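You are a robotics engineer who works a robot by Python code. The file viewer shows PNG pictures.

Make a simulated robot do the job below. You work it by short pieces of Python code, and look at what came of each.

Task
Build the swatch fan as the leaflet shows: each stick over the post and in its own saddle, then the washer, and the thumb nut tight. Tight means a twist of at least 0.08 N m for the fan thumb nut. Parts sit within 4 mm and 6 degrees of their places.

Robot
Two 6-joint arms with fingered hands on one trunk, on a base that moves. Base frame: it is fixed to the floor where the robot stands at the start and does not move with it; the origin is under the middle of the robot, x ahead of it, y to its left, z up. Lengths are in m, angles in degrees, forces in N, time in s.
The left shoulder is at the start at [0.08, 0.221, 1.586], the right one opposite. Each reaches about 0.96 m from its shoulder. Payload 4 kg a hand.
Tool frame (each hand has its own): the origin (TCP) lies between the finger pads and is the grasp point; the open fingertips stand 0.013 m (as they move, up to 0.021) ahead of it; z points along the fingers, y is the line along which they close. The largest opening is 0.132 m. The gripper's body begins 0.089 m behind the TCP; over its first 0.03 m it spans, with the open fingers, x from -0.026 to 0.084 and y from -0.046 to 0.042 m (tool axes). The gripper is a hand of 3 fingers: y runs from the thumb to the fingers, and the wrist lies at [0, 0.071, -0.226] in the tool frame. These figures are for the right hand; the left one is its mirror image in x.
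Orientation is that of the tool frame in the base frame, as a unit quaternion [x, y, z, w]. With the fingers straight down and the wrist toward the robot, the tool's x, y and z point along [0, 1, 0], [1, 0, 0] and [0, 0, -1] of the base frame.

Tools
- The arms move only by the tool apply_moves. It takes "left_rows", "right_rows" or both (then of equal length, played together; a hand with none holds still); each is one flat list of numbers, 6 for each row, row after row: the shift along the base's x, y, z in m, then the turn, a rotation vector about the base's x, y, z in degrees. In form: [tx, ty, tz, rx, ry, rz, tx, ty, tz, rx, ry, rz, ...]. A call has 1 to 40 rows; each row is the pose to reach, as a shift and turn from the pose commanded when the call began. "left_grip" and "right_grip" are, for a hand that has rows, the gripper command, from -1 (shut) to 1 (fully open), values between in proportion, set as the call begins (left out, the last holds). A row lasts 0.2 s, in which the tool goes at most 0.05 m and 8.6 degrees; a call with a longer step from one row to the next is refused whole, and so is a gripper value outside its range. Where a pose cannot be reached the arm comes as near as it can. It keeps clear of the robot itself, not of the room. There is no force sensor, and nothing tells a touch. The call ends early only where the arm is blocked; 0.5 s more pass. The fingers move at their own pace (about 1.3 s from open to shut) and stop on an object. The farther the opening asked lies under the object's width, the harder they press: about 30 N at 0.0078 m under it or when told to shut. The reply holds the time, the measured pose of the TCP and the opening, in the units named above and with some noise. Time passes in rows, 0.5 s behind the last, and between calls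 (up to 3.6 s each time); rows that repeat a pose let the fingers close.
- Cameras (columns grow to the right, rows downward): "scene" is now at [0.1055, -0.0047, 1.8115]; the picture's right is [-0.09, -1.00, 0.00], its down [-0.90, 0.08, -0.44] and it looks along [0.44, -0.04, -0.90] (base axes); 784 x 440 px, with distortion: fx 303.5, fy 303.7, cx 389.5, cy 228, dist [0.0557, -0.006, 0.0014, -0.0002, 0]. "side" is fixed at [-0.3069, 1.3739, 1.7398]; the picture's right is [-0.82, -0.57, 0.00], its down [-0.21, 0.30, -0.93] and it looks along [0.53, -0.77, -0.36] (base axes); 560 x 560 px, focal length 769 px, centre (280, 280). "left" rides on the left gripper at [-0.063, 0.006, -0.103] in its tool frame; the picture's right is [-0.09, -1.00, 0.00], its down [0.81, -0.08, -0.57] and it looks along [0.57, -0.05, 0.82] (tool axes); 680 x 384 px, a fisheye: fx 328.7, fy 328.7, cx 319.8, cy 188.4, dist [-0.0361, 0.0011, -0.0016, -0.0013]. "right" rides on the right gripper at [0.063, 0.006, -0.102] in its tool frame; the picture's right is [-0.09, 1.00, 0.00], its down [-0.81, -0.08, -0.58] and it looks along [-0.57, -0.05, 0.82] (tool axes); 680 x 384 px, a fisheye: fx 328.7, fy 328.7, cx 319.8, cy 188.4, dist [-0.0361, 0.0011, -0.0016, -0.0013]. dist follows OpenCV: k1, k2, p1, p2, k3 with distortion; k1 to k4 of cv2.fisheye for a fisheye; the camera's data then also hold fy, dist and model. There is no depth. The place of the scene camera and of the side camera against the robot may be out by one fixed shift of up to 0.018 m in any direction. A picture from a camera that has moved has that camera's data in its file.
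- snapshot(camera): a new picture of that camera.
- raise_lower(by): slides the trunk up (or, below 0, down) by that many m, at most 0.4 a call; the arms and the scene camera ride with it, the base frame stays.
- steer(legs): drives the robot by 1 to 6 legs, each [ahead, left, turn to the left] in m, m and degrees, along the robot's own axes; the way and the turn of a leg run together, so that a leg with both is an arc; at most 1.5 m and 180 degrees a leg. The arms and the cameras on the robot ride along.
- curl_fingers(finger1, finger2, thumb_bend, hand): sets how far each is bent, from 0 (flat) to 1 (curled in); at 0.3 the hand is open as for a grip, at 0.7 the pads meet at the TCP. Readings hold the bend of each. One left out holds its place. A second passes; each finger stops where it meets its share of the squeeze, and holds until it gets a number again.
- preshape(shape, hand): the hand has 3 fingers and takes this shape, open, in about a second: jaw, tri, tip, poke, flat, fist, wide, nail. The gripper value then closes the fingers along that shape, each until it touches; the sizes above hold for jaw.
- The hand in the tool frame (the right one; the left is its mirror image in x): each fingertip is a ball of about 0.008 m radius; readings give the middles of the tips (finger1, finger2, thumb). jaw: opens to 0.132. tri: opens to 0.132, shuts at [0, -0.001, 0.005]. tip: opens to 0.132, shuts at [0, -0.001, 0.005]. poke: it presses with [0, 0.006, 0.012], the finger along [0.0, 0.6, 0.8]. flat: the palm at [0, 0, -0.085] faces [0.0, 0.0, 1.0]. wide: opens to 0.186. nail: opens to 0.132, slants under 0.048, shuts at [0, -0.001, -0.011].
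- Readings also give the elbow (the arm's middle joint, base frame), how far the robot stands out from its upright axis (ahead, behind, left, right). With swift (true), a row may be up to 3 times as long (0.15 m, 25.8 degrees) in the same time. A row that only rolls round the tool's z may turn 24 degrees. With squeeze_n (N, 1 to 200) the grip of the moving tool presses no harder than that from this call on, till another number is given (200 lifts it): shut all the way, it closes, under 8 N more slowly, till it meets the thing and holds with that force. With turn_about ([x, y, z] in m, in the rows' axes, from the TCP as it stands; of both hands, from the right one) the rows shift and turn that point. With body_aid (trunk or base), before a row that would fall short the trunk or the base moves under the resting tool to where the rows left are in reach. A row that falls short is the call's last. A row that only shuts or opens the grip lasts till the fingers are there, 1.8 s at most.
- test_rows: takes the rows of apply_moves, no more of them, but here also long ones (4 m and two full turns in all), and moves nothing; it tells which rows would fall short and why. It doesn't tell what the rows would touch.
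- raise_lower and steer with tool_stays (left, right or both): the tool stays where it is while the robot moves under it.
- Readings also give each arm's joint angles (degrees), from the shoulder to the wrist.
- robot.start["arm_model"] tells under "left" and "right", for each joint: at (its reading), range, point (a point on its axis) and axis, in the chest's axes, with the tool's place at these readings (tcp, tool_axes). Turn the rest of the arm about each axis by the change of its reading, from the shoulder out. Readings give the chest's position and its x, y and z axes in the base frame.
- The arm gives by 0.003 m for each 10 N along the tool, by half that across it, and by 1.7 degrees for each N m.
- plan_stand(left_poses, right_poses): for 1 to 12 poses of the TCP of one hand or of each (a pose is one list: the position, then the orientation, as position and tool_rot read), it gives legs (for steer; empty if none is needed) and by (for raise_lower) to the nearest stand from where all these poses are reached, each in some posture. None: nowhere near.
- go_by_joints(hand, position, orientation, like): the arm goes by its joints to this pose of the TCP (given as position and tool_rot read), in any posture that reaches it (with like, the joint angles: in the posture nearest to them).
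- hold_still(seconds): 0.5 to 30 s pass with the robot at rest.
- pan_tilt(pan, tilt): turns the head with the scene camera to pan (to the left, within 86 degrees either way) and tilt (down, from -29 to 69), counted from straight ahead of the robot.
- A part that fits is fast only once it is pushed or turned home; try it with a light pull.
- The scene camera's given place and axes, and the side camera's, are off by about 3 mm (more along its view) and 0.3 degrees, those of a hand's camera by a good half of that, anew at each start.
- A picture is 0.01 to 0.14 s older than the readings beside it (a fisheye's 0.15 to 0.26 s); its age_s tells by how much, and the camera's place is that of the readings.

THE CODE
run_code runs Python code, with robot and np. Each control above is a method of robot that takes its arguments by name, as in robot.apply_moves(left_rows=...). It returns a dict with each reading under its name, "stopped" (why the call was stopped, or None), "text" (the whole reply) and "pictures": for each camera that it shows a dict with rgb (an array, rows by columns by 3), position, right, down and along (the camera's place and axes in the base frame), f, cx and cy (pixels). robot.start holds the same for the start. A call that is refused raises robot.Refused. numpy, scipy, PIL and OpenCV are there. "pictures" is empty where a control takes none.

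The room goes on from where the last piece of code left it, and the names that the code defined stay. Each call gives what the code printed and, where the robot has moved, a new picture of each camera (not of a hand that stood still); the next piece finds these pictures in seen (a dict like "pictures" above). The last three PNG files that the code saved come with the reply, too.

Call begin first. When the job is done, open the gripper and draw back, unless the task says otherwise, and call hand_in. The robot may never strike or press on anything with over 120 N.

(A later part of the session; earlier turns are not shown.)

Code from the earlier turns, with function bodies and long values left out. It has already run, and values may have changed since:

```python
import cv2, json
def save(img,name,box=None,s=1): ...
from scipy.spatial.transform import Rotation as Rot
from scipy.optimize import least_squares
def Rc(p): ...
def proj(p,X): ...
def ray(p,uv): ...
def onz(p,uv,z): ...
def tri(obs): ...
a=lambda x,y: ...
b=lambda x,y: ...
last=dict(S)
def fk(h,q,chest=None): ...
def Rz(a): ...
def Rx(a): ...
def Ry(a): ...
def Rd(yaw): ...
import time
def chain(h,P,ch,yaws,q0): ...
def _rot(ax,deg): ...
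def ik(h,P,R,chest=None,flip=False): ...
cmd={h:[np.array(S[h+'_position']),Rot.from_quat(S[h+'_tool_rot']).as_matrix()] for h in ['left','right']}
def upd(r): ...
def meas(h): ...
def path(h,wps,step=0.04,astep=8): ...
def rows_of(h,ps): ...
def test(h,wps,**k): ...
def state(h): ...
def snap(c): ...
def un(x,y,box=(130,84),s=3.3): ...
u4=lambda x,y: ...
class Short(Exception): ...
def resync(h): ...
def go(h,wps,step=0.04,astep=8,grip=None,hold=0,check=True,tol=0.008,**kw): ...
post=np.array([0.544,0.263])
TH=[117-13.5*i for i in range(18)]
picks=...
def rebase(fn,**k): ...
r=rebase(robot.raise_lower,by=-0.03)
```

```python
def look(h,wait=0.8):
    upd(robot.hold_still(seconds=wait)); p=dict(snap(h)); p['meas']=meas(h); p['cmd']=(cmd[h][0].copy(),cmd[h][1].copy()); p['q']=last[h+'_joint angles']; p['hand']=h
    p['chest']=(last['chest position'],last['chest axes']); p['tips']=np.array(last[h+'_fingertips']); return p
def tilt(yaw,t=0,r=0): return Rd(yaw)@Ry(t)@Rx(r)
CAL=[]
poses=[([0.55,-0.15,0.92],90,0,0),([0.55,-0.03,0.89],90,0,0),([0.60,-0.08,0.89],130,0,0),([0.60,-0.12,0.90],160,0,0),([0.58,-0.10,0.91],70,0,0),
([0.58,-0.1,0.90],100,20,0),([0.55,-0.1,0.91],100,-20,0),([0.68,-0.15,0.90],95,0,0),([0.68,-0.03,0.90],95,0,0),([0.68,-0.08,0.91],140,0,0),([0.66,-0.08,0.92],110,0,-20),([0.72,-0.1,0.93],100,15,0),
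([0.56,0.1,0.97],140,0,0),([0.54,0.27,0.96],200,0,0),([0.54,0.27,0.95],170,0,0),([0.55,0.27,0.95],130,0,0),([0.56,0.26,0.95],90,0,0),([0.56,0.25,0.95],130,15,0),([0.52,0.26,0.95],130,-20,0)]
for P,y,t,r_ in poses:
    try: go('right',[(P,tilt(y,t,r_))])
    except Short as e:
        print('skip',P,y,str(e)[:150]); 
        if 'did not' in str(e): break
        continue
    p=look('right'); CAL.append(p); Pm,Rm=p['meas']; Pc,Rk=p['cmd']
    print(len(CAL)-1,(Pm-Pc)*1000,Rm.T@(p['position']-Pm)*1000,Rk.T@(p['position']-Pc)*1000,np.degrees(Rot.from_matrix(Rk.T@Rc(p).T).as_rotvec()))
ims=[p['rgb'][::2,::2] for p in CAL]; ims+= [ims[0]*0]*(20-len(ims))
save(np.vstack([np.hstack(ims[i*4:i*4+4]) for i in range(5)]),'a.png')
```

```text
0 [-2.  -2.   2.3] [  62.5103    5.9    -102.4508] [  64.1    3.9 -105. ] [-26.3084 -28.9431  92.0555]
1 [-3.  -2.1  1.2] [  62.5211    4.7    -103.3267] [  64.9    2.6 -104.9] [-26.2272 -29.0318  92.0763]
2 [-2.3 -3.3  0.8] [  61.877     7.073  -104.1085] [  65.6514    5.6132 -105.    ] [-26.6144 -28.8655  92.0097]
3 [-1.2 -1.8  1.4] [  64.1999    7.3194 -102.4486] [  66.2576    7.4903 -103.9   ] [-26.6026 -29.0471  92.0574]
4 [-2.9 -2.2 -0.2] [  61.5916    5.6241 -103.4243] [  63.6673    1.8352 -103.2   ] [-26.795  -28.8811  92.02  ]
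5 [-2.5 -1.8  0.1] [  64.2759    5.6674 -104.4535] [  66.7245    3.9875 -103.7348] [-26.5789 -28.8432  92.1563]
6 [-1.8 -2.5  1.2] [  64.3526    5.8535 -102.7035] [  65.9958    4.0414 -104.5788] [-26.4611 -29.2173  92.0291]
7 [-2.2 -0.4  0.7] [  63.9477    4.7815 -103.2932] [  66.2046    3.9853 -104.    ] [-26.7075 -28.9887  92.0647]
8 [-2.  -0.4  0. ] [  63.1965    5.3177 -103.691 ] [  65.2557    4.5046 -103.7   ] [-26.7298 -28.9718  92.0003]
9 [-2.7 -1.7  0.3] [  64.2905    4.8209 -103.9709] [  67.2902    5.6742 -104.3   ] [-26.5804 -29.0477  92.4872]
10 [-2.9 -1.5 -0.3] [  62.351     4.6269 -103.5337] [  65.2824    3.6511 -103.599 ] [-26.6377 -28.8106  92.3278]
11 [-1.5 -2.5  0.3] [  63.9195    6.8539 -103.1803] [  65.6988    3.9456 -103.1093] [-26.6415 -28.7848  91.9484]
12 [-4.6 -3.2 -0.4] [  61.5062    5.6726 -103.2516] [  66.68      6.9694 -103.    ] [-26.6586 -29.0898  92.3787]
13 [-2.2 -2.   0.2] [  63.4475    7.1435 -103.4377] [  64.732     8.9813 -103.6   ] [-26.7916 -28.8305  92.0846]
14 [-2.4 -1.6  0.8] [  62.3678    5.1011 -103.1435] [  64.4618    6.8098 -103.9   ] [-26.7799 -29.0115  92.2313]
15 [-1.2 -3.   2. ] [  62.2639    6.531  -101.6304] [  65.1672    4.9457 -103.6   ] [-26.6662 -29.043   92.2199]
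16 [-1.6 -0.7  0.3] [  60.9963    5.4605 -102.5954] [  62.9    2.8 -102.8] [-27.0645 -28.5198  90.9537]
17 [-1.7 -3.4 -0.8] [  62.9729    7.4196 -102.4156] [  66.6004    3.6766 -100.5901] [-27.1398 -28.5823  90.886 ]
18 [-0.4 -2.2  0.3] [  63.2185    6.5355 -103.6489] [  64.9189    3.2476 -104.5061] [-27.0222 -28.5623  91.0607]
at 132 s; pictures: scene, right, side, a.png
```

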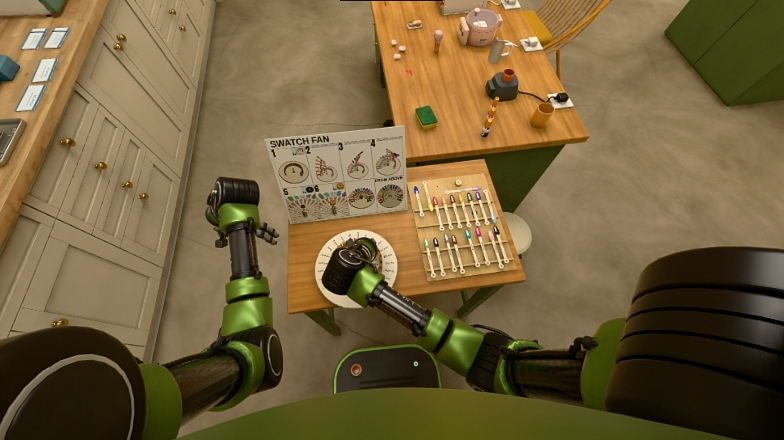

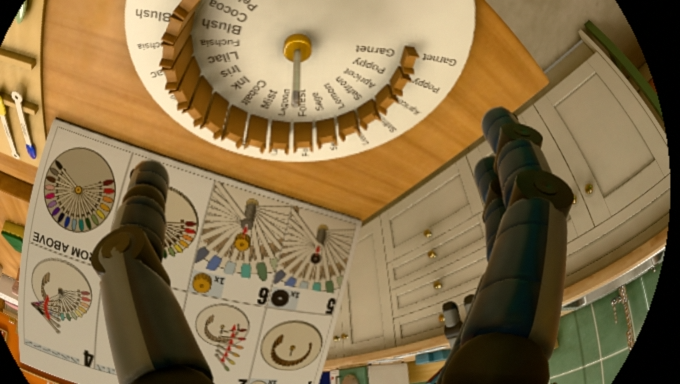

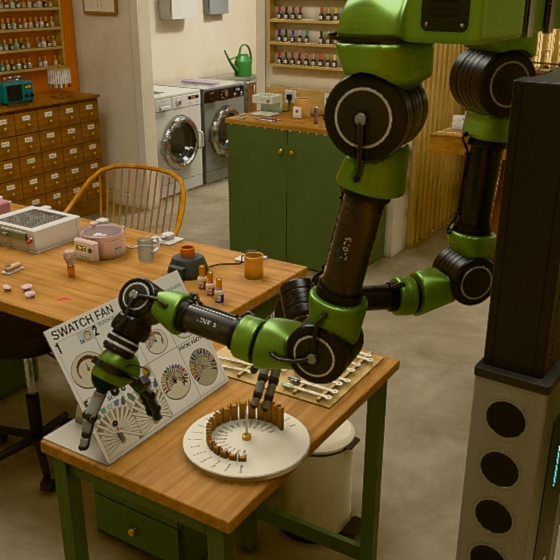

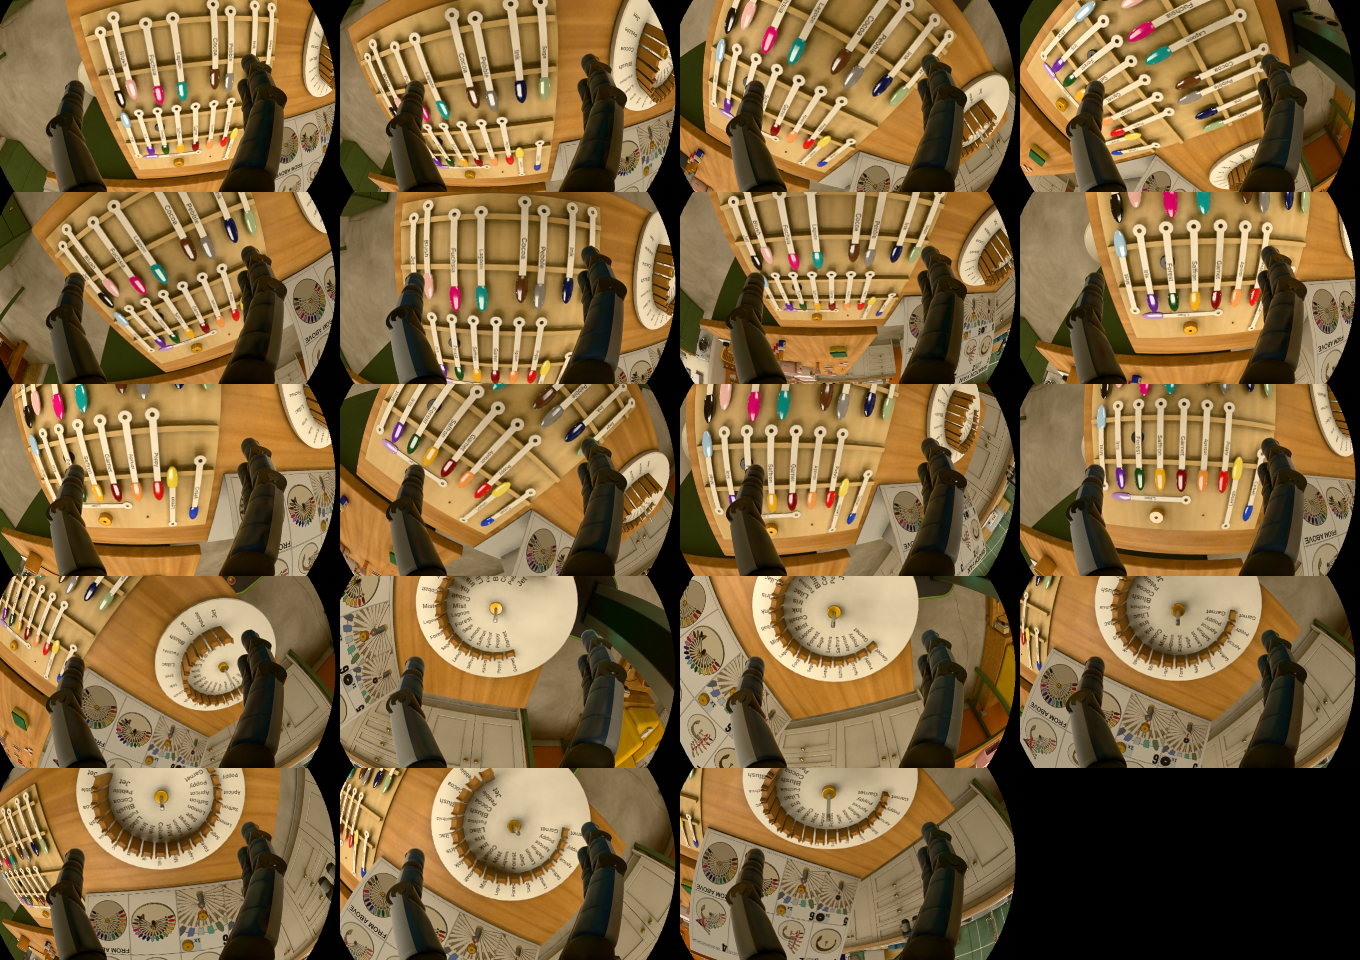

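```python
def rect(p,z,x0,x1,y0,y1,res=0.0004,interp=cv2.INTER_CUBIC):
    # top view: rows = -x, cols = -y
    xs=np.arange(x1,x0,-res); ys=np.arange(y1,y0,-res); X,Y=np.meshgrid(xs,ys,indexing='ij')
    uv=proj(p,np.c_[X.ravel(),Y.ravel(),np.full(X.size,z)]).reshape(*X.shape,2).astype(np.float32)
    return cv2.remap(p['rgb'],uv[...,0],uv[...,1],interp),uv
fm=np.full((384,680),255,np.uint8)
cv2.fillPoly(fm,[np.array([[125,150],[178,150],[180,270],[225,384],[105,384],[85,250]]),np.array([[470,98],[525,105],[582,180],[570,384],[425,384],[475,240],[465,160]])],0)
fm[:4]=0; fm[-4:]=0; fm[:,:40]=0; fm[:,630:]=0
sift=cv2.SIFT_create(nfeatures=1500,contrastThreshold=0.02)
def feats(p,z,box,mask):
    im,uv=rect(p,z,*box,res=0.0005); g=cv2.cvtColor(im,cv2.COLOR_RGB2GRAY)
    m=cv2.remap(mask,uv[...,0],uv[...,1],cv2.INTER_NEAREST)
    gx=np.linalg.norm(np.gradient(uv,axis=0),axis=2); gy=np.linalg.norm(np.gradient(uv,axis=1),axis=2); m[np.minimum(gx,gy)<0.35]=0
    k=sift.detect(g,m); seenp=set(); kk=[]
    for q in k:
        if q.pt in seenp or q.size>14: continue
        seenp.add(q.pt); q.angle=0; kk.append(q)
    k,d=sift.compute(g,kk)
    xy=np.array([q.pt for q in k])-0.25
    W=np.c_[box[1]-xy[:,1]*0.0005,box[3]-xy[:,0]*0.0005,np.full(len(xy),z)]
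    return W,proj(p,W),d
def tracks(ps,z,box,masks,rad=0.008):
    F=[feats(p,z,box,m) for p,m in zip(ps,masks)]; par={}
    def find(a):
        while par.setdefault(a,a)!=a: a=par[a]
        return a
    for i in range(len(ps)):
        for j in range(i):
            D=np.linalg.norm(F[i][0][:,None]-F[j][0][None],axis=2)
            E=np.sqrt(np.maximum((F[i][2]**2).sum(1)[:,None]+(F[j][2]**2).sum(1)[None]-2*F[i][2]@F[j][2].T,0)); E[D>rad]=1e4
            bj=E.argmin(1); bi=E.argmin(0); Es=np.sort(E,1)
            for a_ in range(len(bj)):
                if bi[bj[a_]]==a_ and Es[a_,0]<180 and Es[a_,0]<0.7*Es[a_,1]: par[find((i,a_))]=find((j,bj[a_]))
    G={}
    for a_ in list(par): G.setdefault(find(a_),[]).append(a_)
    return [[(i,F[i][1][k]) for i,k in g] for g in G.values() if len(g)>=3 and len({i for i,_ in g})==len(g)]
TR=tracks(CAL,0.82,(0.40,0.92,-0.28,0.45),[fm]*len(CAL))
print(len(TR),np.bincount([i for t in TR for i,_ in t]))
X0=[];keep=[]
for t in TR:
    X,e=tri([(CAL[i],uv) for i,uv in t]); e=np.abs(e).max()
    if e<6 and 0.78<X[2]<0.9: X0.append(np.r_[X,e]); keep.append(t)
X0=np.array(X0); print(len(keep),np.percentile(X0[:,3],[25,50,75])); print(np.histogram(X0[:,2],np.arange(0.8,0.84,0.002)))
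```

```text
896 [207 163 238 240 260 289 184 211 110 283 235 172  84 170 214 238 179 233 190]
895 [1.  1.4 1.8]
(array([  1,   3,   8,   6,  10,  11,  32,  79, 139, 254, 212,  74,  26,   8,   8,   7,   3,   0,   0]), array([0.8  , 0.802, 0.804, 0.806, 0.808, 0.81 , 0.812, 0.814, 0.816, 0.818, 0.82 , 0.822, 0.824, 0.826, 0.828, 0.83 , 0.832, 0.834, 0.836, 0.838]))
at 132 s; pictures: none, as the robot has not moved
```

```python
from scipy.sparse import lil_matrix
def camT(pos,Rm,base):
    q=dict(base); q['position']=pos; q['right'],q['down'],q['along']=Rm[:,0],Rm[:,1],Rm[:,2]; return q
def orth(M): return Rot.from_matrix(M).as_matrix()
def BA(ps,trs,X0,sp=0.0006,sr=0.0015,verbose=True):
    n=len(ps); m=len(trs)
    oi=np.array([i for t in trs for i,_ in t]); oj=np.array([j for j,t in enumerate(trs) for _ in t]); ouv=np.array([uv for t in trs for _,uv in t])
    def cams(x):
        he=x[:6]; out=[]
        for i,p in enumerate(ps):
            Rg=orth(Rc(p).T); d=x[6+6*i:12+6*i]
            out.append(camT(p['position']+Rg@he[:3]+d[:3],Rot.from_rotvec(d[3:]).as_matrix()@Rg@Rot.from_rotvec(he[3:]).as_matrix(),p))
        return out
    def f(x):
        C=cams(x); X=x[6+6*n:].reshape(-1,3); r=np.zeros_like(ouv)
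        for i in range(n): s=oi==i; r[s]=proj(C[i],X[oj[s]])-ouv[s]
        r=r/0.3; nr=np.linalg.norm(r,axis=1,keepdims=True)+1e-9; r=r*np.sqrt(4*np.log1p(nr**2/4))/nr
        d=x[6:6+6*n].reshape(n,6)
        return np.r_[r.ravel(),(d/np.r_[[sp]*3,[sr]*3]).ravel(),x[:3]/0.003,x[3:6]/0.006]
    N=len(oi); Sp=lil_matrix((2*N+6*n+6,6+6*n+3*m),dtype=int)
    for k in range(N):
        for c in (0,1): Sp[2*k+c,:6]=1; Sp[2*k+c,6+6*oi[k]:12+6*oi[k]]=1; Sp[2*k+c,6+6*n+3*oj[k]:9+6*n+3*oj[k]]=1
    for k in range(6*n): Sp[2*N+k,6+k]=1
    for k in range(6): Sp[2*N+6*n+k,k]=1
    from scipy.optimize._numdiff import approx_derivative, group_columns
    from scipy.sparse.linalg import spsolve
    import scipy.sparse as sps
    Sp=Sp.tocsr(); g=group_columns(Sp); x=np.r_[np.zeros(6+6*n),X0[:,:3].ravel()]; lam=1e-4; r=f(x)
    for it in range(25):
        J=approx_derivative(f,x,method='2-point',sparsity=(Sp,g),abs_step=1e-7); H=(J.T@J).tocsc()
        while True:
            dx=spsolve(H+lam*sps.diags(H.diagonal()+1),-J.T@r); r2=f(x+dx)
            if r2@r2<r@r or lam>1e3: break
            lam*=10
        done=r@r-r2@r2<0.3; x=x+dx; r=r2; lam/=10
        if done: break
    return x,cams(x),x[6+6*n:].reshape(-1,3),np.median(np.abs(r[:2*N]))*0.3
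t0=time.time(); x,CC,XX,med=BA(CAL,keep,X0); print(time.time()-t0,med)
print('he',x[:3]*1000,np.degrees(x[3:6])); d=x[6:6+6*len(CAL)].reshape(-1,6); print(np.c_[d[:,:3]*1000,np.degrees(d[:,3:])].round(2))
print(np.histogram(XX[:,2],np.arange(0.806,0.83,0.001)))
```

```text
5.653789520263672 0.10400502578948988
he [-0.5217  0.983  -3.4111] [0.0621 0.1193 0.2474]
[[-0.41 -0.09  0.15 -0.08 -0.02 -0.02]
 [ 0.05  0.47 -0.43  0.15  0.07  0.12]
 [-0.01 -0.7  -0.99 -0.02  0.02 -0.03]
 [ 0.5  -0.04  0.27 -0.06  0.09  0.06]
 [-0.52  0.27  0.47 -0.05 -0.12  0.04]
 [ 0.81 -0.47 -1.05  0.01  0.09 -0.1 ]
 [ 0.56  0.46  0.51 -0.01 -0.07  0.01]
 [ 0.91 -0.07 -0.75 -0.07  0.    0.01]
 [-0.43 -0.01  0.02 -0.05  0.02 -0.06]
 [-0.45  0.89 -0.84  0.04 -0.05  0.  ]
 [-0.73  0.54  0.98  0.04 -0.04  0.01]
 [ 0.49 -0.52 -0.51 -0.02 -0.01 -0.02]
 [-0.83  0.23  0.75 -0.05  0.02 -0.01]
 [ 0.6   0.48  0.31  0.01 -0.01 -0.09]
 [-0.33 -0.79  0.42 -0.09  0.03 -0.01]
 [-0.26 -0.35  0.35  0.03 -0.03  0.04]
 [-0.57 -0.37  0.19 -0.02  0.01  0.01]
 [ 0.69  0.4   0.71  0.02 -0.03 -0.04]
 [ 0.21 -0.07 -0.48 -0.01 -0.03  0.03]]
(array([  1,   3,   4,   3,   5,  11,   5,   4,   5,  13,  46, 140, 234, 121, 250,  22,   5,   0,   1,   1,   1,   0,   0]), array([0.806, 0.807, 0.808, 0.809, 0.81 , 0.811, 0.812, 0.813, 0.814, 0.815, 0.816, 0.817, 0.818, 0.819, 0.82 , 0.821, 0.822, 0.823, 0.824, 0.825, 0.826,
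       0.827, 0.828, 0.829]))
at 132 s; pictures: none, as the robot has not moved
```

```python
HE={'right':x[:6].copy()}
for key in ['meas','cmd']:
    idx=range(16) if key=='cmd' else range(19)
    A=np.vstack([np.c_[CAL[i][key][1],np.eye(3)] for i in idx]); b_=np.concatenate([CC[i]['position']-CAL[i][key][0] for i in idx])
    if key=='meas': A=A[:,:3]
    s=np.linalg.lstsq(A,b_,rcond=None)[0]; print(key,s*1000); print(((b_-A@s).reshape(-1,3)*1000).round(2).T)
    rv=np.array([np.degrees(Rot.from_matrix(CAL[i][key][1].T@Rc(CC[i]).T).as_rotvec()) for i in idx]); print(rv.mean(0),rv.std(0))
print([np.round(p['chest'][0],4) for p in CAL])
```

```text
meas [  64.1411    5.5021 -106.5568]
[[ 0.01  0.47  0.06 -1.26  0.65  0.05 -0.57  0.01 -0.63 -0.49  0.27 -0.61  0.27 -0.39  0.57 -0.14  1.39 -0.49 -0.51]
 [-0.11 -0.73  0.87 -0.75 -0.46 -0.86  0.2  -1.28 -0.63 -0.85 -0.5   0.24  1.16 -0.42 -0.37  0.56 -0.78  1.4   0.12]
 [-0.6  -0.3  -0.08 -0.48  0.69  0.59 -0.44 -0.67  0.51 -0.08  0.85 -0.27  0.79  0.56  0.36 -1.22 -0.41 -0.02 -0.16]]
[-26.6298 -28.9727  92.2552] [0.0768 0.0767 0.0713]
cmd [  64.0928    5.392  -106.8157   -2.2688   -2.3849    0.4726]
[[ 0.66  0.33  0.28  0.04 -0.34 -0.05 -0.12  0.04 -0.4  -0.91  0.01  0.33 -1.89  0.53  0.69  0.82]
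 [ 0.39 -0.34 -0.24 -0.24 -0.83 -0.49  0.55  0.2   0.86 -0.18  0.15 -0.47  0.46  0.06  0.22 -0.09]
 [ 1.22  0.55  0.08  0.23 -0.27  0.05  0.03 -0.69 -0.21 -0.48 -0.1  -0.59 -0.19 -0.02  0.39  0.01]]
[-26.7365 -28.7781  92.3489] [0.1537 0.1318 0.1536]
[array([0.1126, 0.1917, 1.5564]), array([0.1128, 0.1917, 1.5552]), array([0.1129, 0.1916, 1.5552]), array([0.1128, 0.1915, 1.5552]), array([0.1131, 0.1916, 1.5552]), array([0.1137, 0.1923, 1.5557]), array([0.1123, 0.1915, 1.5547]), array([0.1128, 0.1911, 1.5555]), array([0.1143, 0.1916, 1.5546]), array([0.1141, 0.1914, 1.5546]), array([0.114 , 0.1916, 1.5561]), array([0.1136, 0.1918, 1.5559]), array([0.1133, 0.1927, 1.5553]), array([0.1132, 0.1931, 1.5553]), array([0.1134, 0.1935, 1.5552]), array([0.1136, 0.1938, 1.5552]), array([0.1139, 0.1939, 1.5552]), array([0.1139, 0.1939, 1.5552]), array([0.1132, 0.1934, 1.5552])]
at 132 s; pictures: none, as the robot has not moved
```

```python
TC={'right':(np.array([0.0641,0.00545,-0.1067]),Rot.from_rotvec(np.radians([-26.63,-28.97,92.255])).as_matrix())}
def mosaic(cs,z,box,res,masks=None):
    ims=[];ws=[]
    for k,c in enumerate(cs):
        im,uv=rect(c,z,*box,res=res); m=cv2.remap(fm if masks is None else masks[k],uv[...,0],uv[...,1],cv2.INTER_NEAREST)>0
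        gx=np.linalg.norm(np.gradient(uv,axis=0),axis=2); gy=np.linalg.norm(np.gradient(uv,axis=1),axis=2)
        ims.append(im.astype(float)); ws.append(m*(gx*gy)**4)
    ws=np.array(ws)[...,None]; return ((np.array(ims)*ws).sum(0)/(ws.sum(0)+1e-30)).astype(np.uint8)
box=(0.46,0.90,-0.28,0.08); M=mosaic(CC[:12],0.8205,box,0.0003)
save(M,'a.png')
M2=M.copy()
import colorsys
for X in XX:
    c=tuple(int(255*v) for v in colorsys.hsv_to_rgb(np.clip((X[2]-0.808)/0.016,0,0.85),1,1))
    cv2.circle(M2,(int((box[3]-X[1])/0.0003),int((box[1]-X[0])/0.0003)),4,c,-1)
save(M2,'b.png')
st=np.linalg.norm(XX[:,:2]-post,axis=1)<0.13; print(np.percentile(XX[st,2],[10,25,50,75,90]))
box2=(0.40,0.68,0.12,0.40); save(mosaic(CC[13:],np.median(XX[st,2]),box2,0.00025),'c.png')
```

```text
[0.817  0.8176 0.8181 0.8184 0.819 ]
at 132 s; pictures: a.png, b.png, c.png
```

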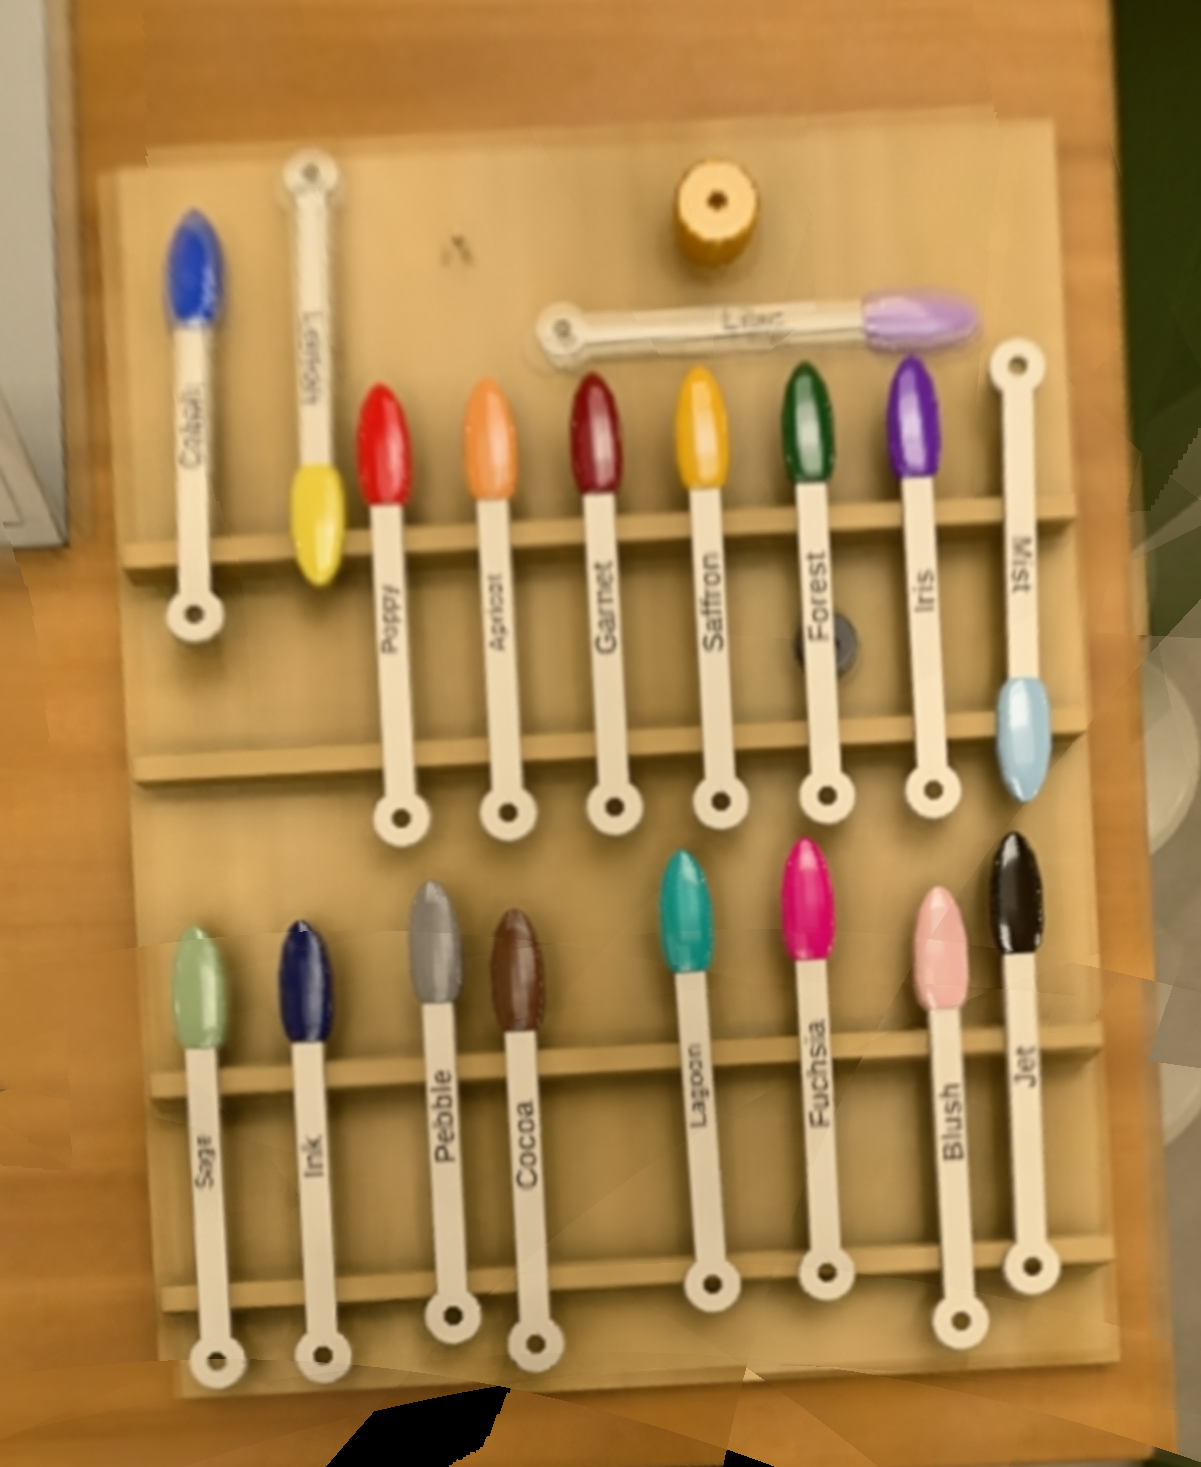

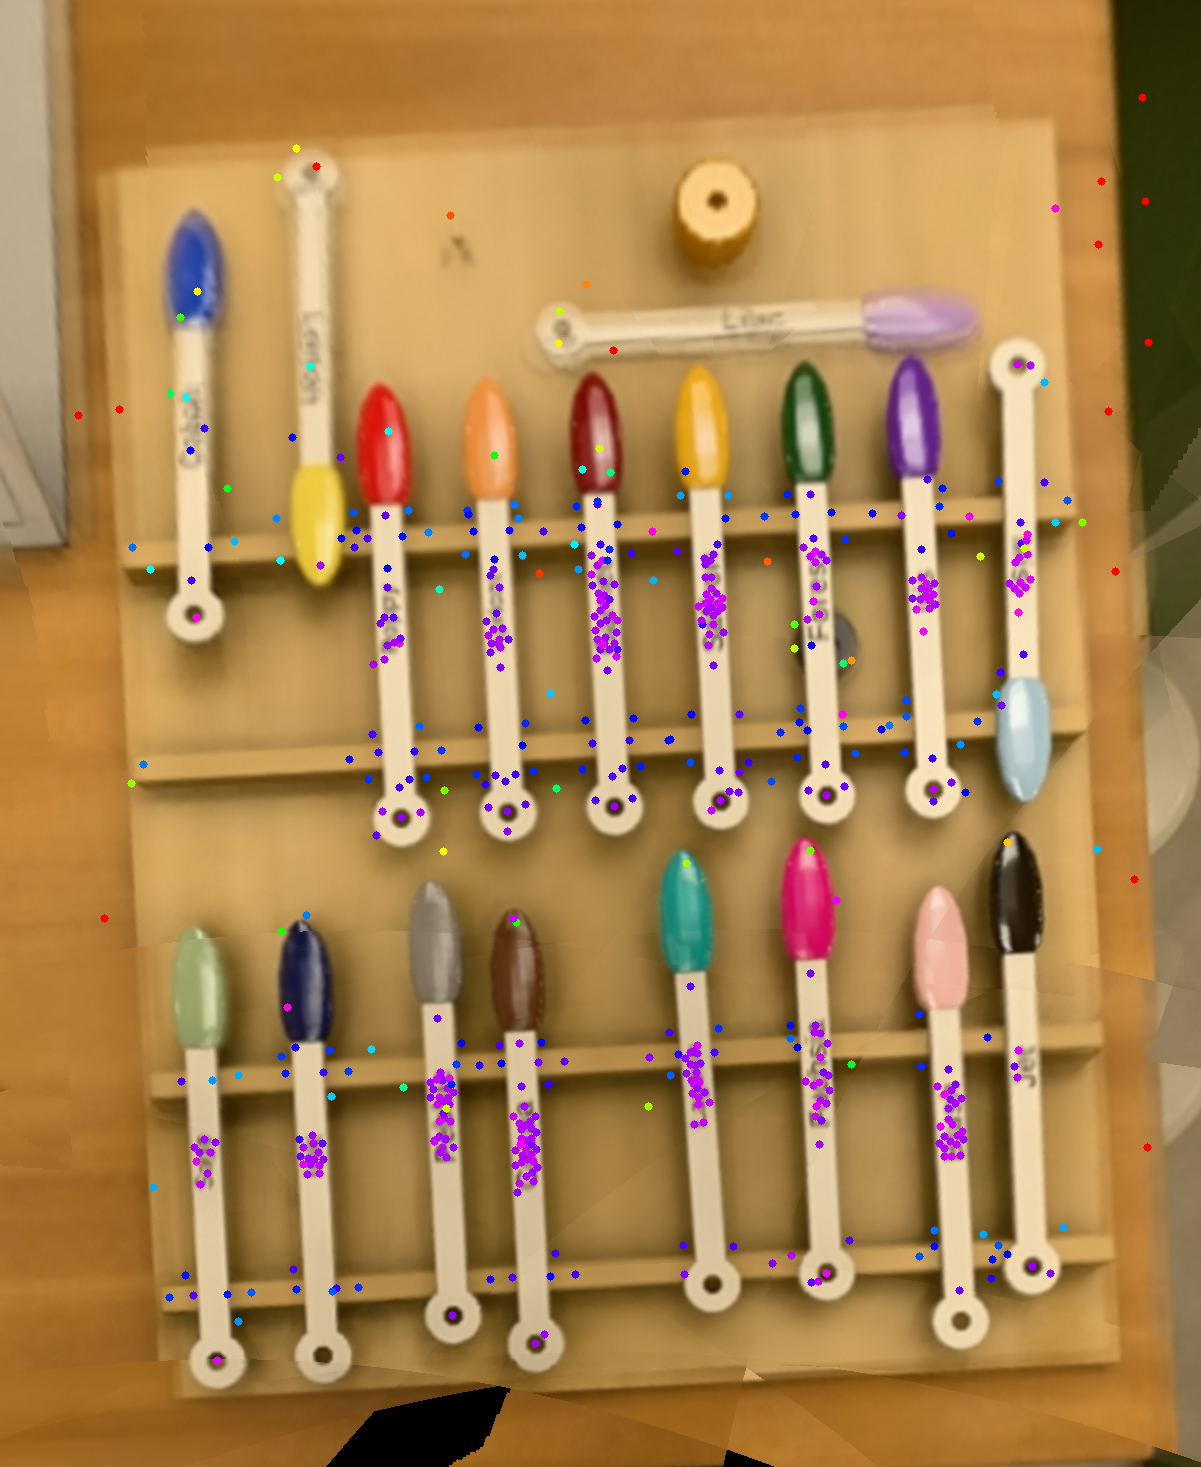

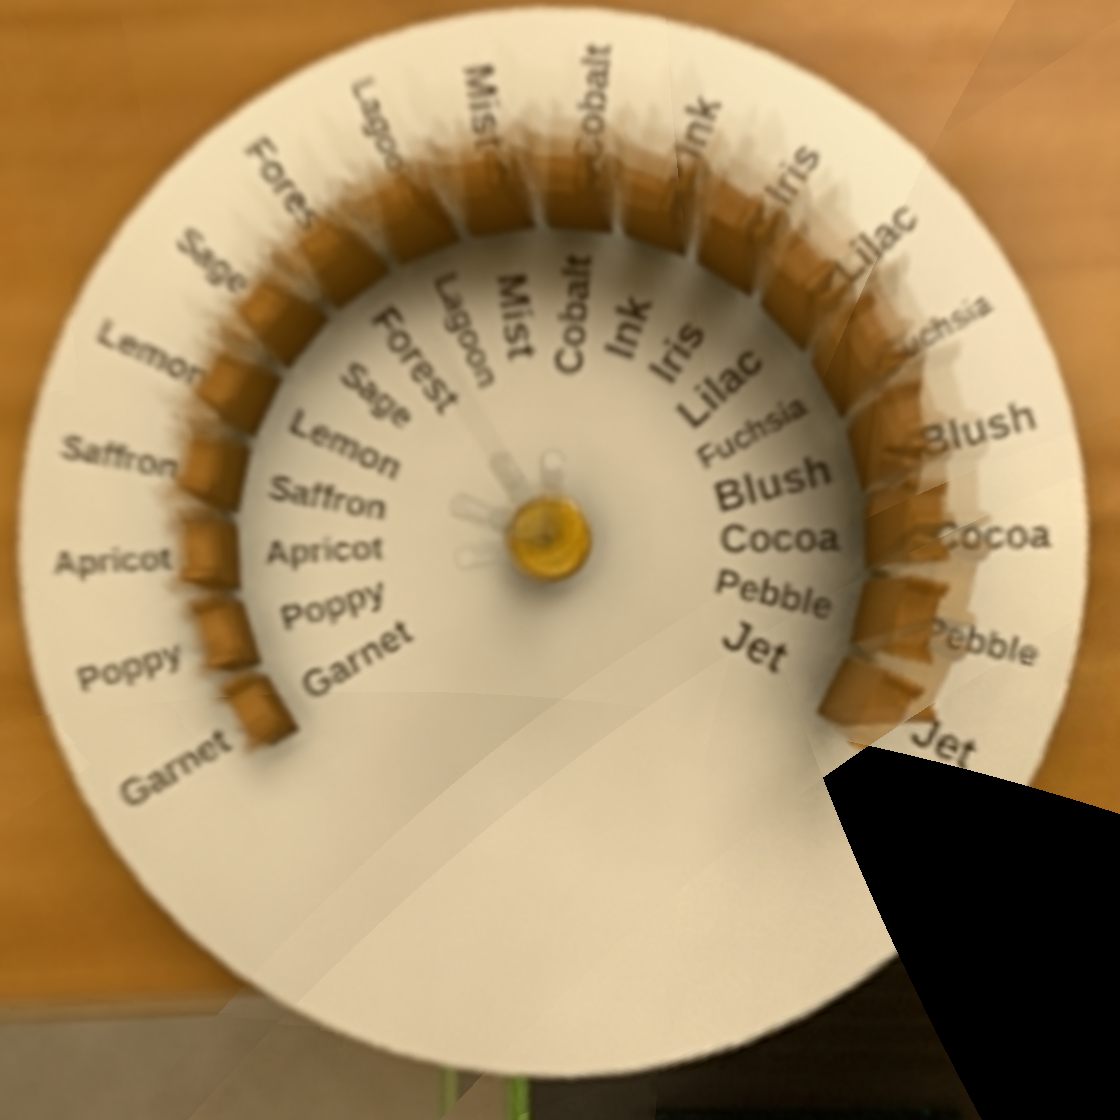

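```python
def crop(c,X,half=40,s=6,marks=(),gam=1):
    u,v=proj(c,X)[0]; u0,v0=int(round(u))-half,int(round(v))-half
    Mx=np.array([[s,0,-u0*s],[0,s,-v0*s]],float)
    im=cv2.warpAffine(c['rgb'],Mx,(2*half*s,2*half*s),flags=cv2.INTER_CUBIC)
    if gam!=1: im=(255*(im/255.)**gam).astype(np.uint8)
    for Mk,col in marks:
        for q in proj(c,Mk): cv2.circle(im,(int(round((q[0]-u0)*s)),int(round((q[1]-v0)*s))),1,col,-1)
    return im,(u0,v0,s)
def grid(ims,n):
    ims=list(ims)+[ims[0]*0]*((-len(ims))%n); return np.vstack([np.hstack(ims[i:i+n]) for i in range(0,len(ims),n)])
out=[crop(CC[i],[0.545,0.2625,0.855],44,6) for i in range(13,19)]
print([o[1] for o in out]); save(grid([o[0] for o in out],3),'a.png')
```

```text
[(266, 31, 6), (262, 40, 6), (271, 36, 6), (279, 23, 6), (307, 79, 6), (253, 29, 6)]
at 132 s; pictures: a.png
```

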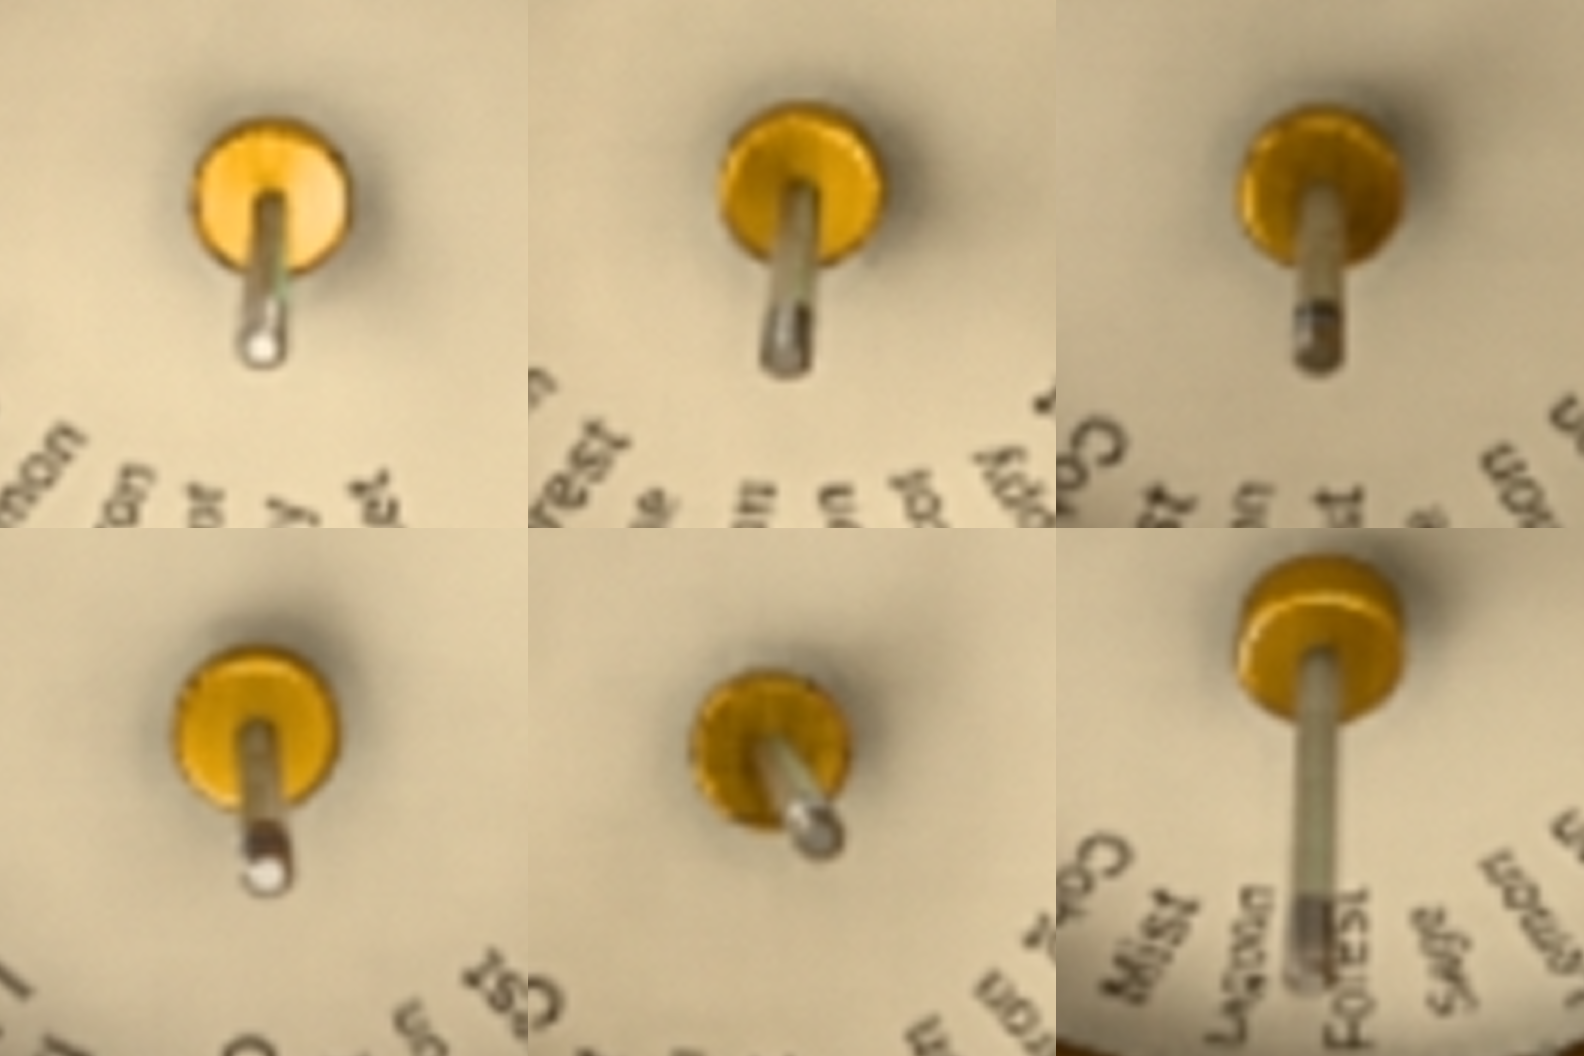

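```python
def pick(k,x,y,n=3,W=528):
    u0,v0,s=out[k][1]; return (u0+(x-(k%n)*W)/s, v0+(y-(k//n)*W)/s)
top=[(262,346),(786,354),(1319,352),(265,873),(821,834),(1309,975)]
print('top',tri([(CC[13+k],pick(k,*q)) for k,q in enumerate(top)]))
col=[(271,201),(802,191),(1321,193),(257,733),(772,748),(1321,660)]
print('collar',tri([(CC[13+k],pick(k,*q)) for k,q in enumerate(col)]))
save(CC[17]['rgb'],'a.png',(200,0,520,270),5); save(CC[18]['rgb'],'b.png',(140,0,460,180),5)
```

```text
top (array([0.5445, 0.262 , 0.8863]), [array([ 0.2, -0.2]), array([-0.1,  0. ]), array([-0.2, -0.2]), array([ 0.3, -0.6]), array([-0.3,  0.3]), array([0.1, 0.4])])
collar (array([0.5444, 0.2618, 0.8272]), [array([0.3, 0.4]), array([-0. ,  0.2]), array([-0.1,  0.2]), array([-0.4,  0. ]), array([-0. ,  0.5]), array([-0.2, -0.4])])
at 132 s; pictures: a.png, b.png
```

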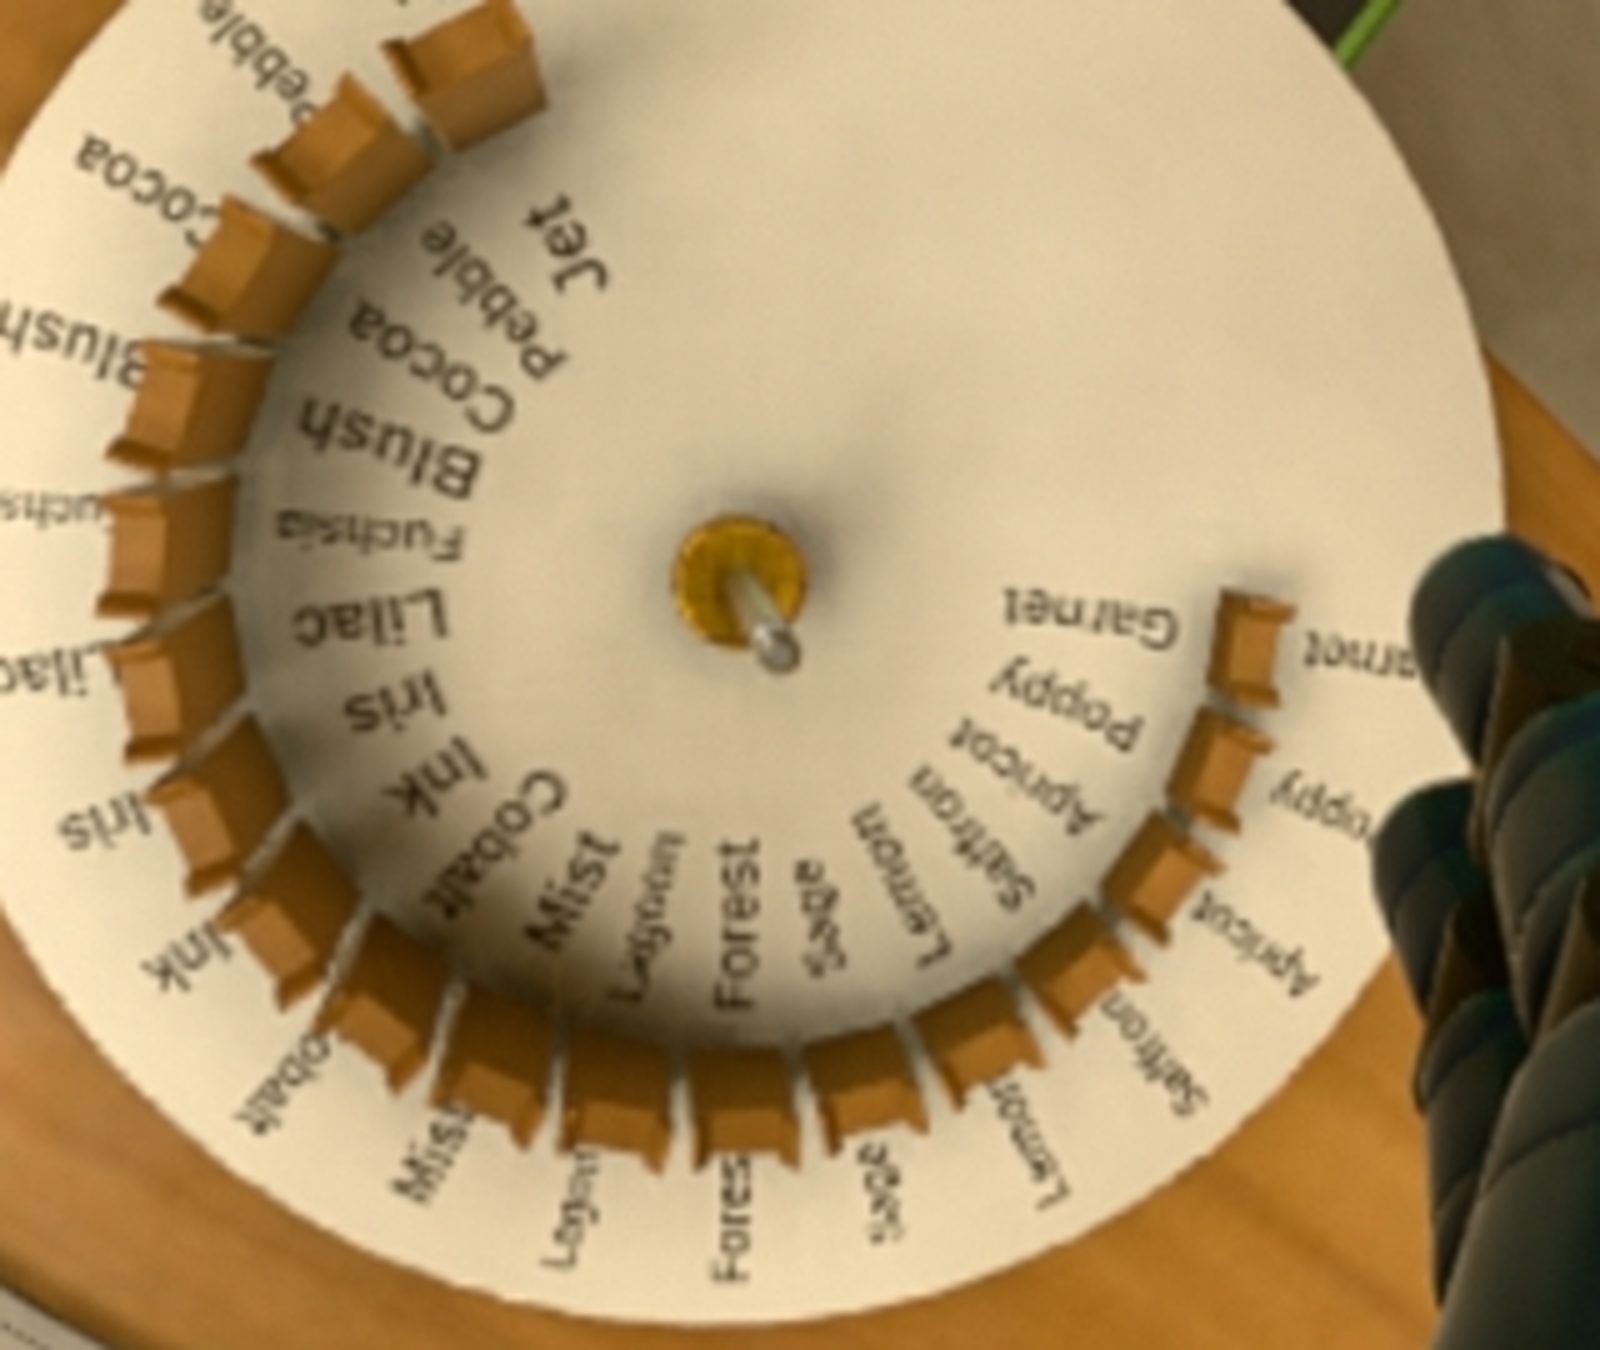

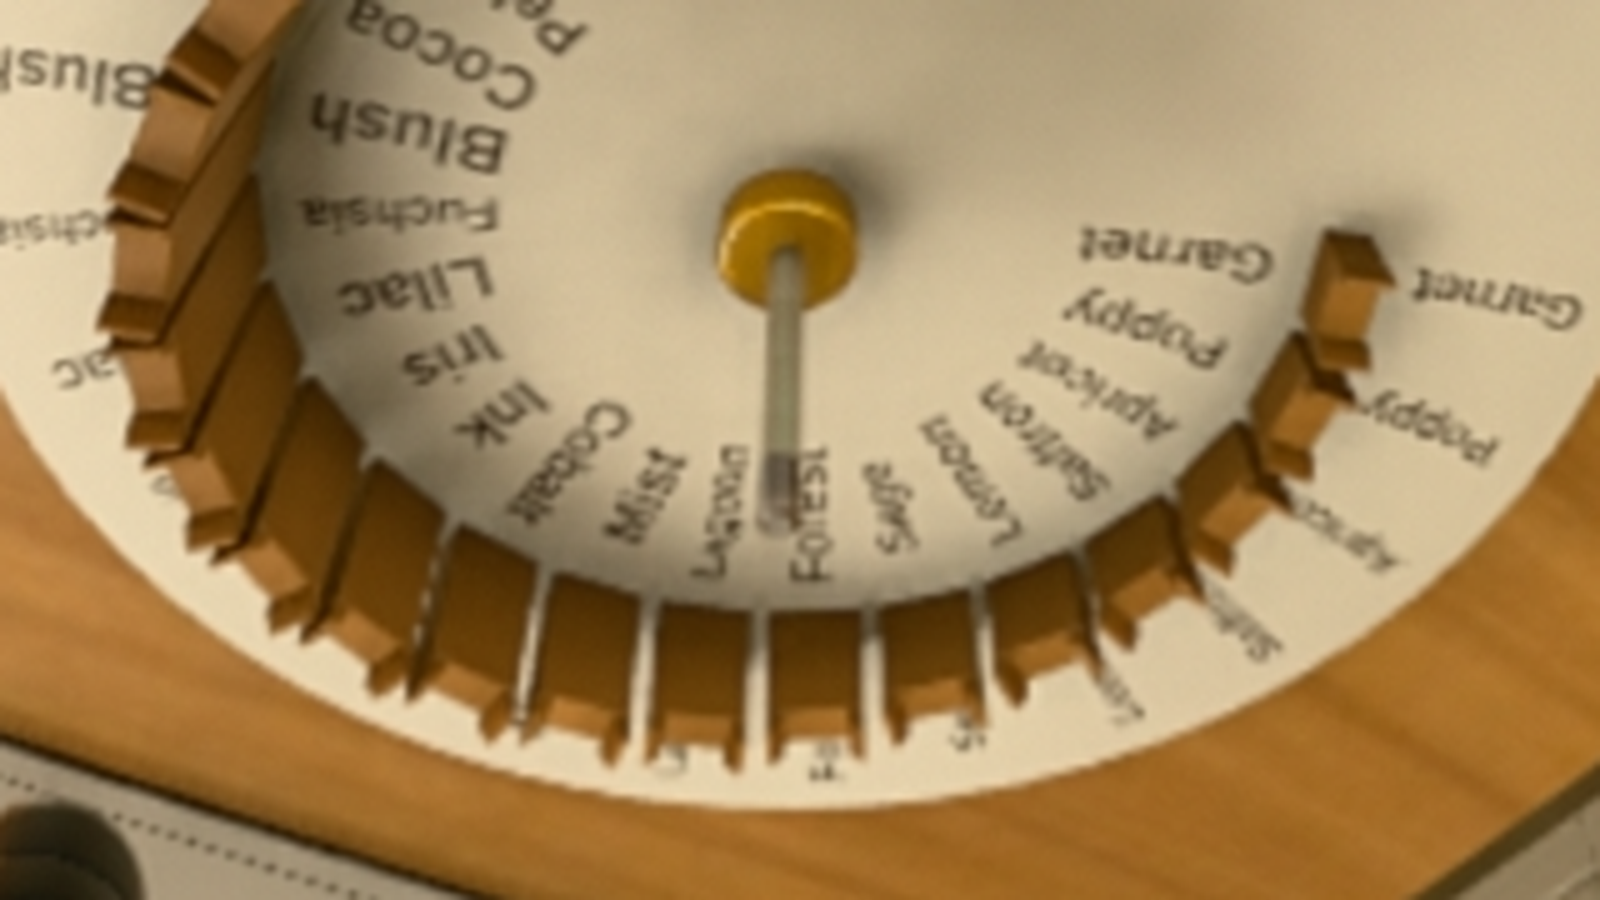

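```python
pa=lambda x,y:(200+(x+.5)/5-.5,(y+.5)/5-.5); pb=lambda x,y:(140+(x+.5)/5-.5,(y+.5)/5-.5)
# (view, saddle, kind, side(+1 = toward Garnet/ccw), pixel)
ob=[(17,17,'foot',-1,pa(548,103)),(17,17,'foot',1,pa(455,150)),(17,16,'foot',1,pa(356,231)),(17,14,'foot',1,pa(240,457)),(17,13,'foot',1,pa(229,579)),(17,12,'foot',1,pa(244,697)),(17,11,'foot',1,pa(291,808)),
(17,6,'foot',-1,pa(690,1046)),(17,6,'foot',1,pa(786,1046)),(17,5,'foot',-1,pa(803,1043)),(17,0,'foot',1,pa(1223,590)),(17,0,'foot',-1,pa(1208,685)),
(18,6,'foot',-1,pb(770,612)),(18,6,'foot',1,pb(862,608)),(18,7,'foot',-1,pb(660,603)),(18,8,'foot',-1,pb(553,572)),(18,9,'foot',-1,pb(459,522)),(18,10,'foot',-1,pb(377,456)),(18,11,'foot',-1,pb(314,376)),(18,0,'foot',1,pb(1325,231)),
(17,17,'ear',1,pa(381,43)),(17,16,'ear',1,pa(251,160)),(17,16,'ear',-1,pa(347,71)),(17,15,'ear',1,pa(156,302)),(17,14,'ear',1,pa(106,456)),(17,13,'ear',1,pa(96,613)),(17,12,'ear',1,pa(127,762)),(17,11,'ear',1,pa(192,898)),(17,10,'ear',1,pa(284,1009)),(17,9,'ear',1,pa(399,1094)),(17,8,'ear',1,pa(528,1150)),(17,7,'ear',1,pa(664,1174)),(17,6,'ear',1,pa(800,1170)),(17,6,'ear',-1,pa(694,1170)),(17,0,'ear',1,pa(1297,607)),(17,0,'ear',-1,pa(1279,707)),(17,1,'ear',1,pa(1274,742)),(17,1,'ear',-1,pa(1236,835)),
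(18,13,'ear',1,pb(97,330)),(18,12,'ear',1,pb(125,446)),(18,11,'ear',1,pb(188,551)),(18,10,'ear',1,pb(272,636)),(18,9,'ear',1,pb(374,699)),(18,8,'ear',1,pb(490,744)),(18,7,'ear',1,pb(615,768)),(18,6,'ear',1,pb(864,760)),(18,6,'ear',-1,pb(768,765)),(18,0,'ear',1,pb(1395,286)),(18,0,'ear',-1,pb(1370,369)),(18,1,'ear',-1,pb(1308,481)),(18,2,'ear',-1,pb(1227,576))]
ob=[o for o in ob]
# in view 18 the ears at x=374..615 belong to saddles 10..8; fix by robust loss
def sad(x,i,kind,s):
    cx,cy,t0,dt,rin,rout,w,we,z0,dz=x; t=np.radians(t0-dt*i); e=np.array([np.cos(t),np.sin(t)]); n=np.array([-e[1],e[0]])
    if kind=='foot': return np.r_[np.array([cx,cy])+rin*e+s*w*n,0.8181]
    return np.r_[np.array([cx,cy])+rout*e+s*we*n,z0+dz*i]
def f(x): return np.concatenate([proj(CC[v],sad(x,i,k,s))[0]-uv for v,i,k,s,uv in ob])
r=least_squares(f,[0.5445,0.262,121,14,0.078,0.086,0.008,0.008,0.835,0.0023],loss='cauchy',x_scale=[.001,.001,1,.1,.001,.001,.001,.001,.001,.0001]); print(r.x*[1000,1000,1,1,1000,1000,1000,1000,1000,1000]); print(r.fun.reshape(-1,2).round(1).T)
SAD=r.x
```

```text
[544.5103 262.1394 120.8622  13.9977  78.6053  85.9552   8.0925   7.9761 832.1096   2.4073]
[[ 0.2 -0.4 -0.   0.1 -0.2  0.4  0.2 -0.6 -0.5 -0.3  0.  -0.  -0.1 -0.1  0.1  0.6  0.3  0.1 -0.3  0.4 -0.1 -0.2  0.2  0.2 -0.1  0.1 -0.1 -0.3 -0.1 -0.3 -0.4
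  -0.4 -0.3  0.1 -0.2  0.1  0.5  0.1  6.3 12.8 17.2 20.8 23.3 24.6 24.8  0.3  0.4  0.4 -0.3  0.4  0.2]
 [ 0.2  0.4  0.6 -1.  -1.1 -0.9 -1.2  0.7  0.4  0.5 -0.5 -0.1  0.3  0.3 -0.4 -0.3  0.   0.1 -0.4 -0.6  0.3  0.1  0.3 -0.1  0.1  0.2  0.4 -0.1  0.  -0.  -0.2
  -0.2 -0.7 -0.2  0.3  0.2  0.1 -0.  22.5 20.  15.8 11.8  8.2  4.4  0.8 -0.3 -0.6 -0.4  0.3 -0.  -0.2]]
at 132 s; pictures: none, as the robot has not moved
```

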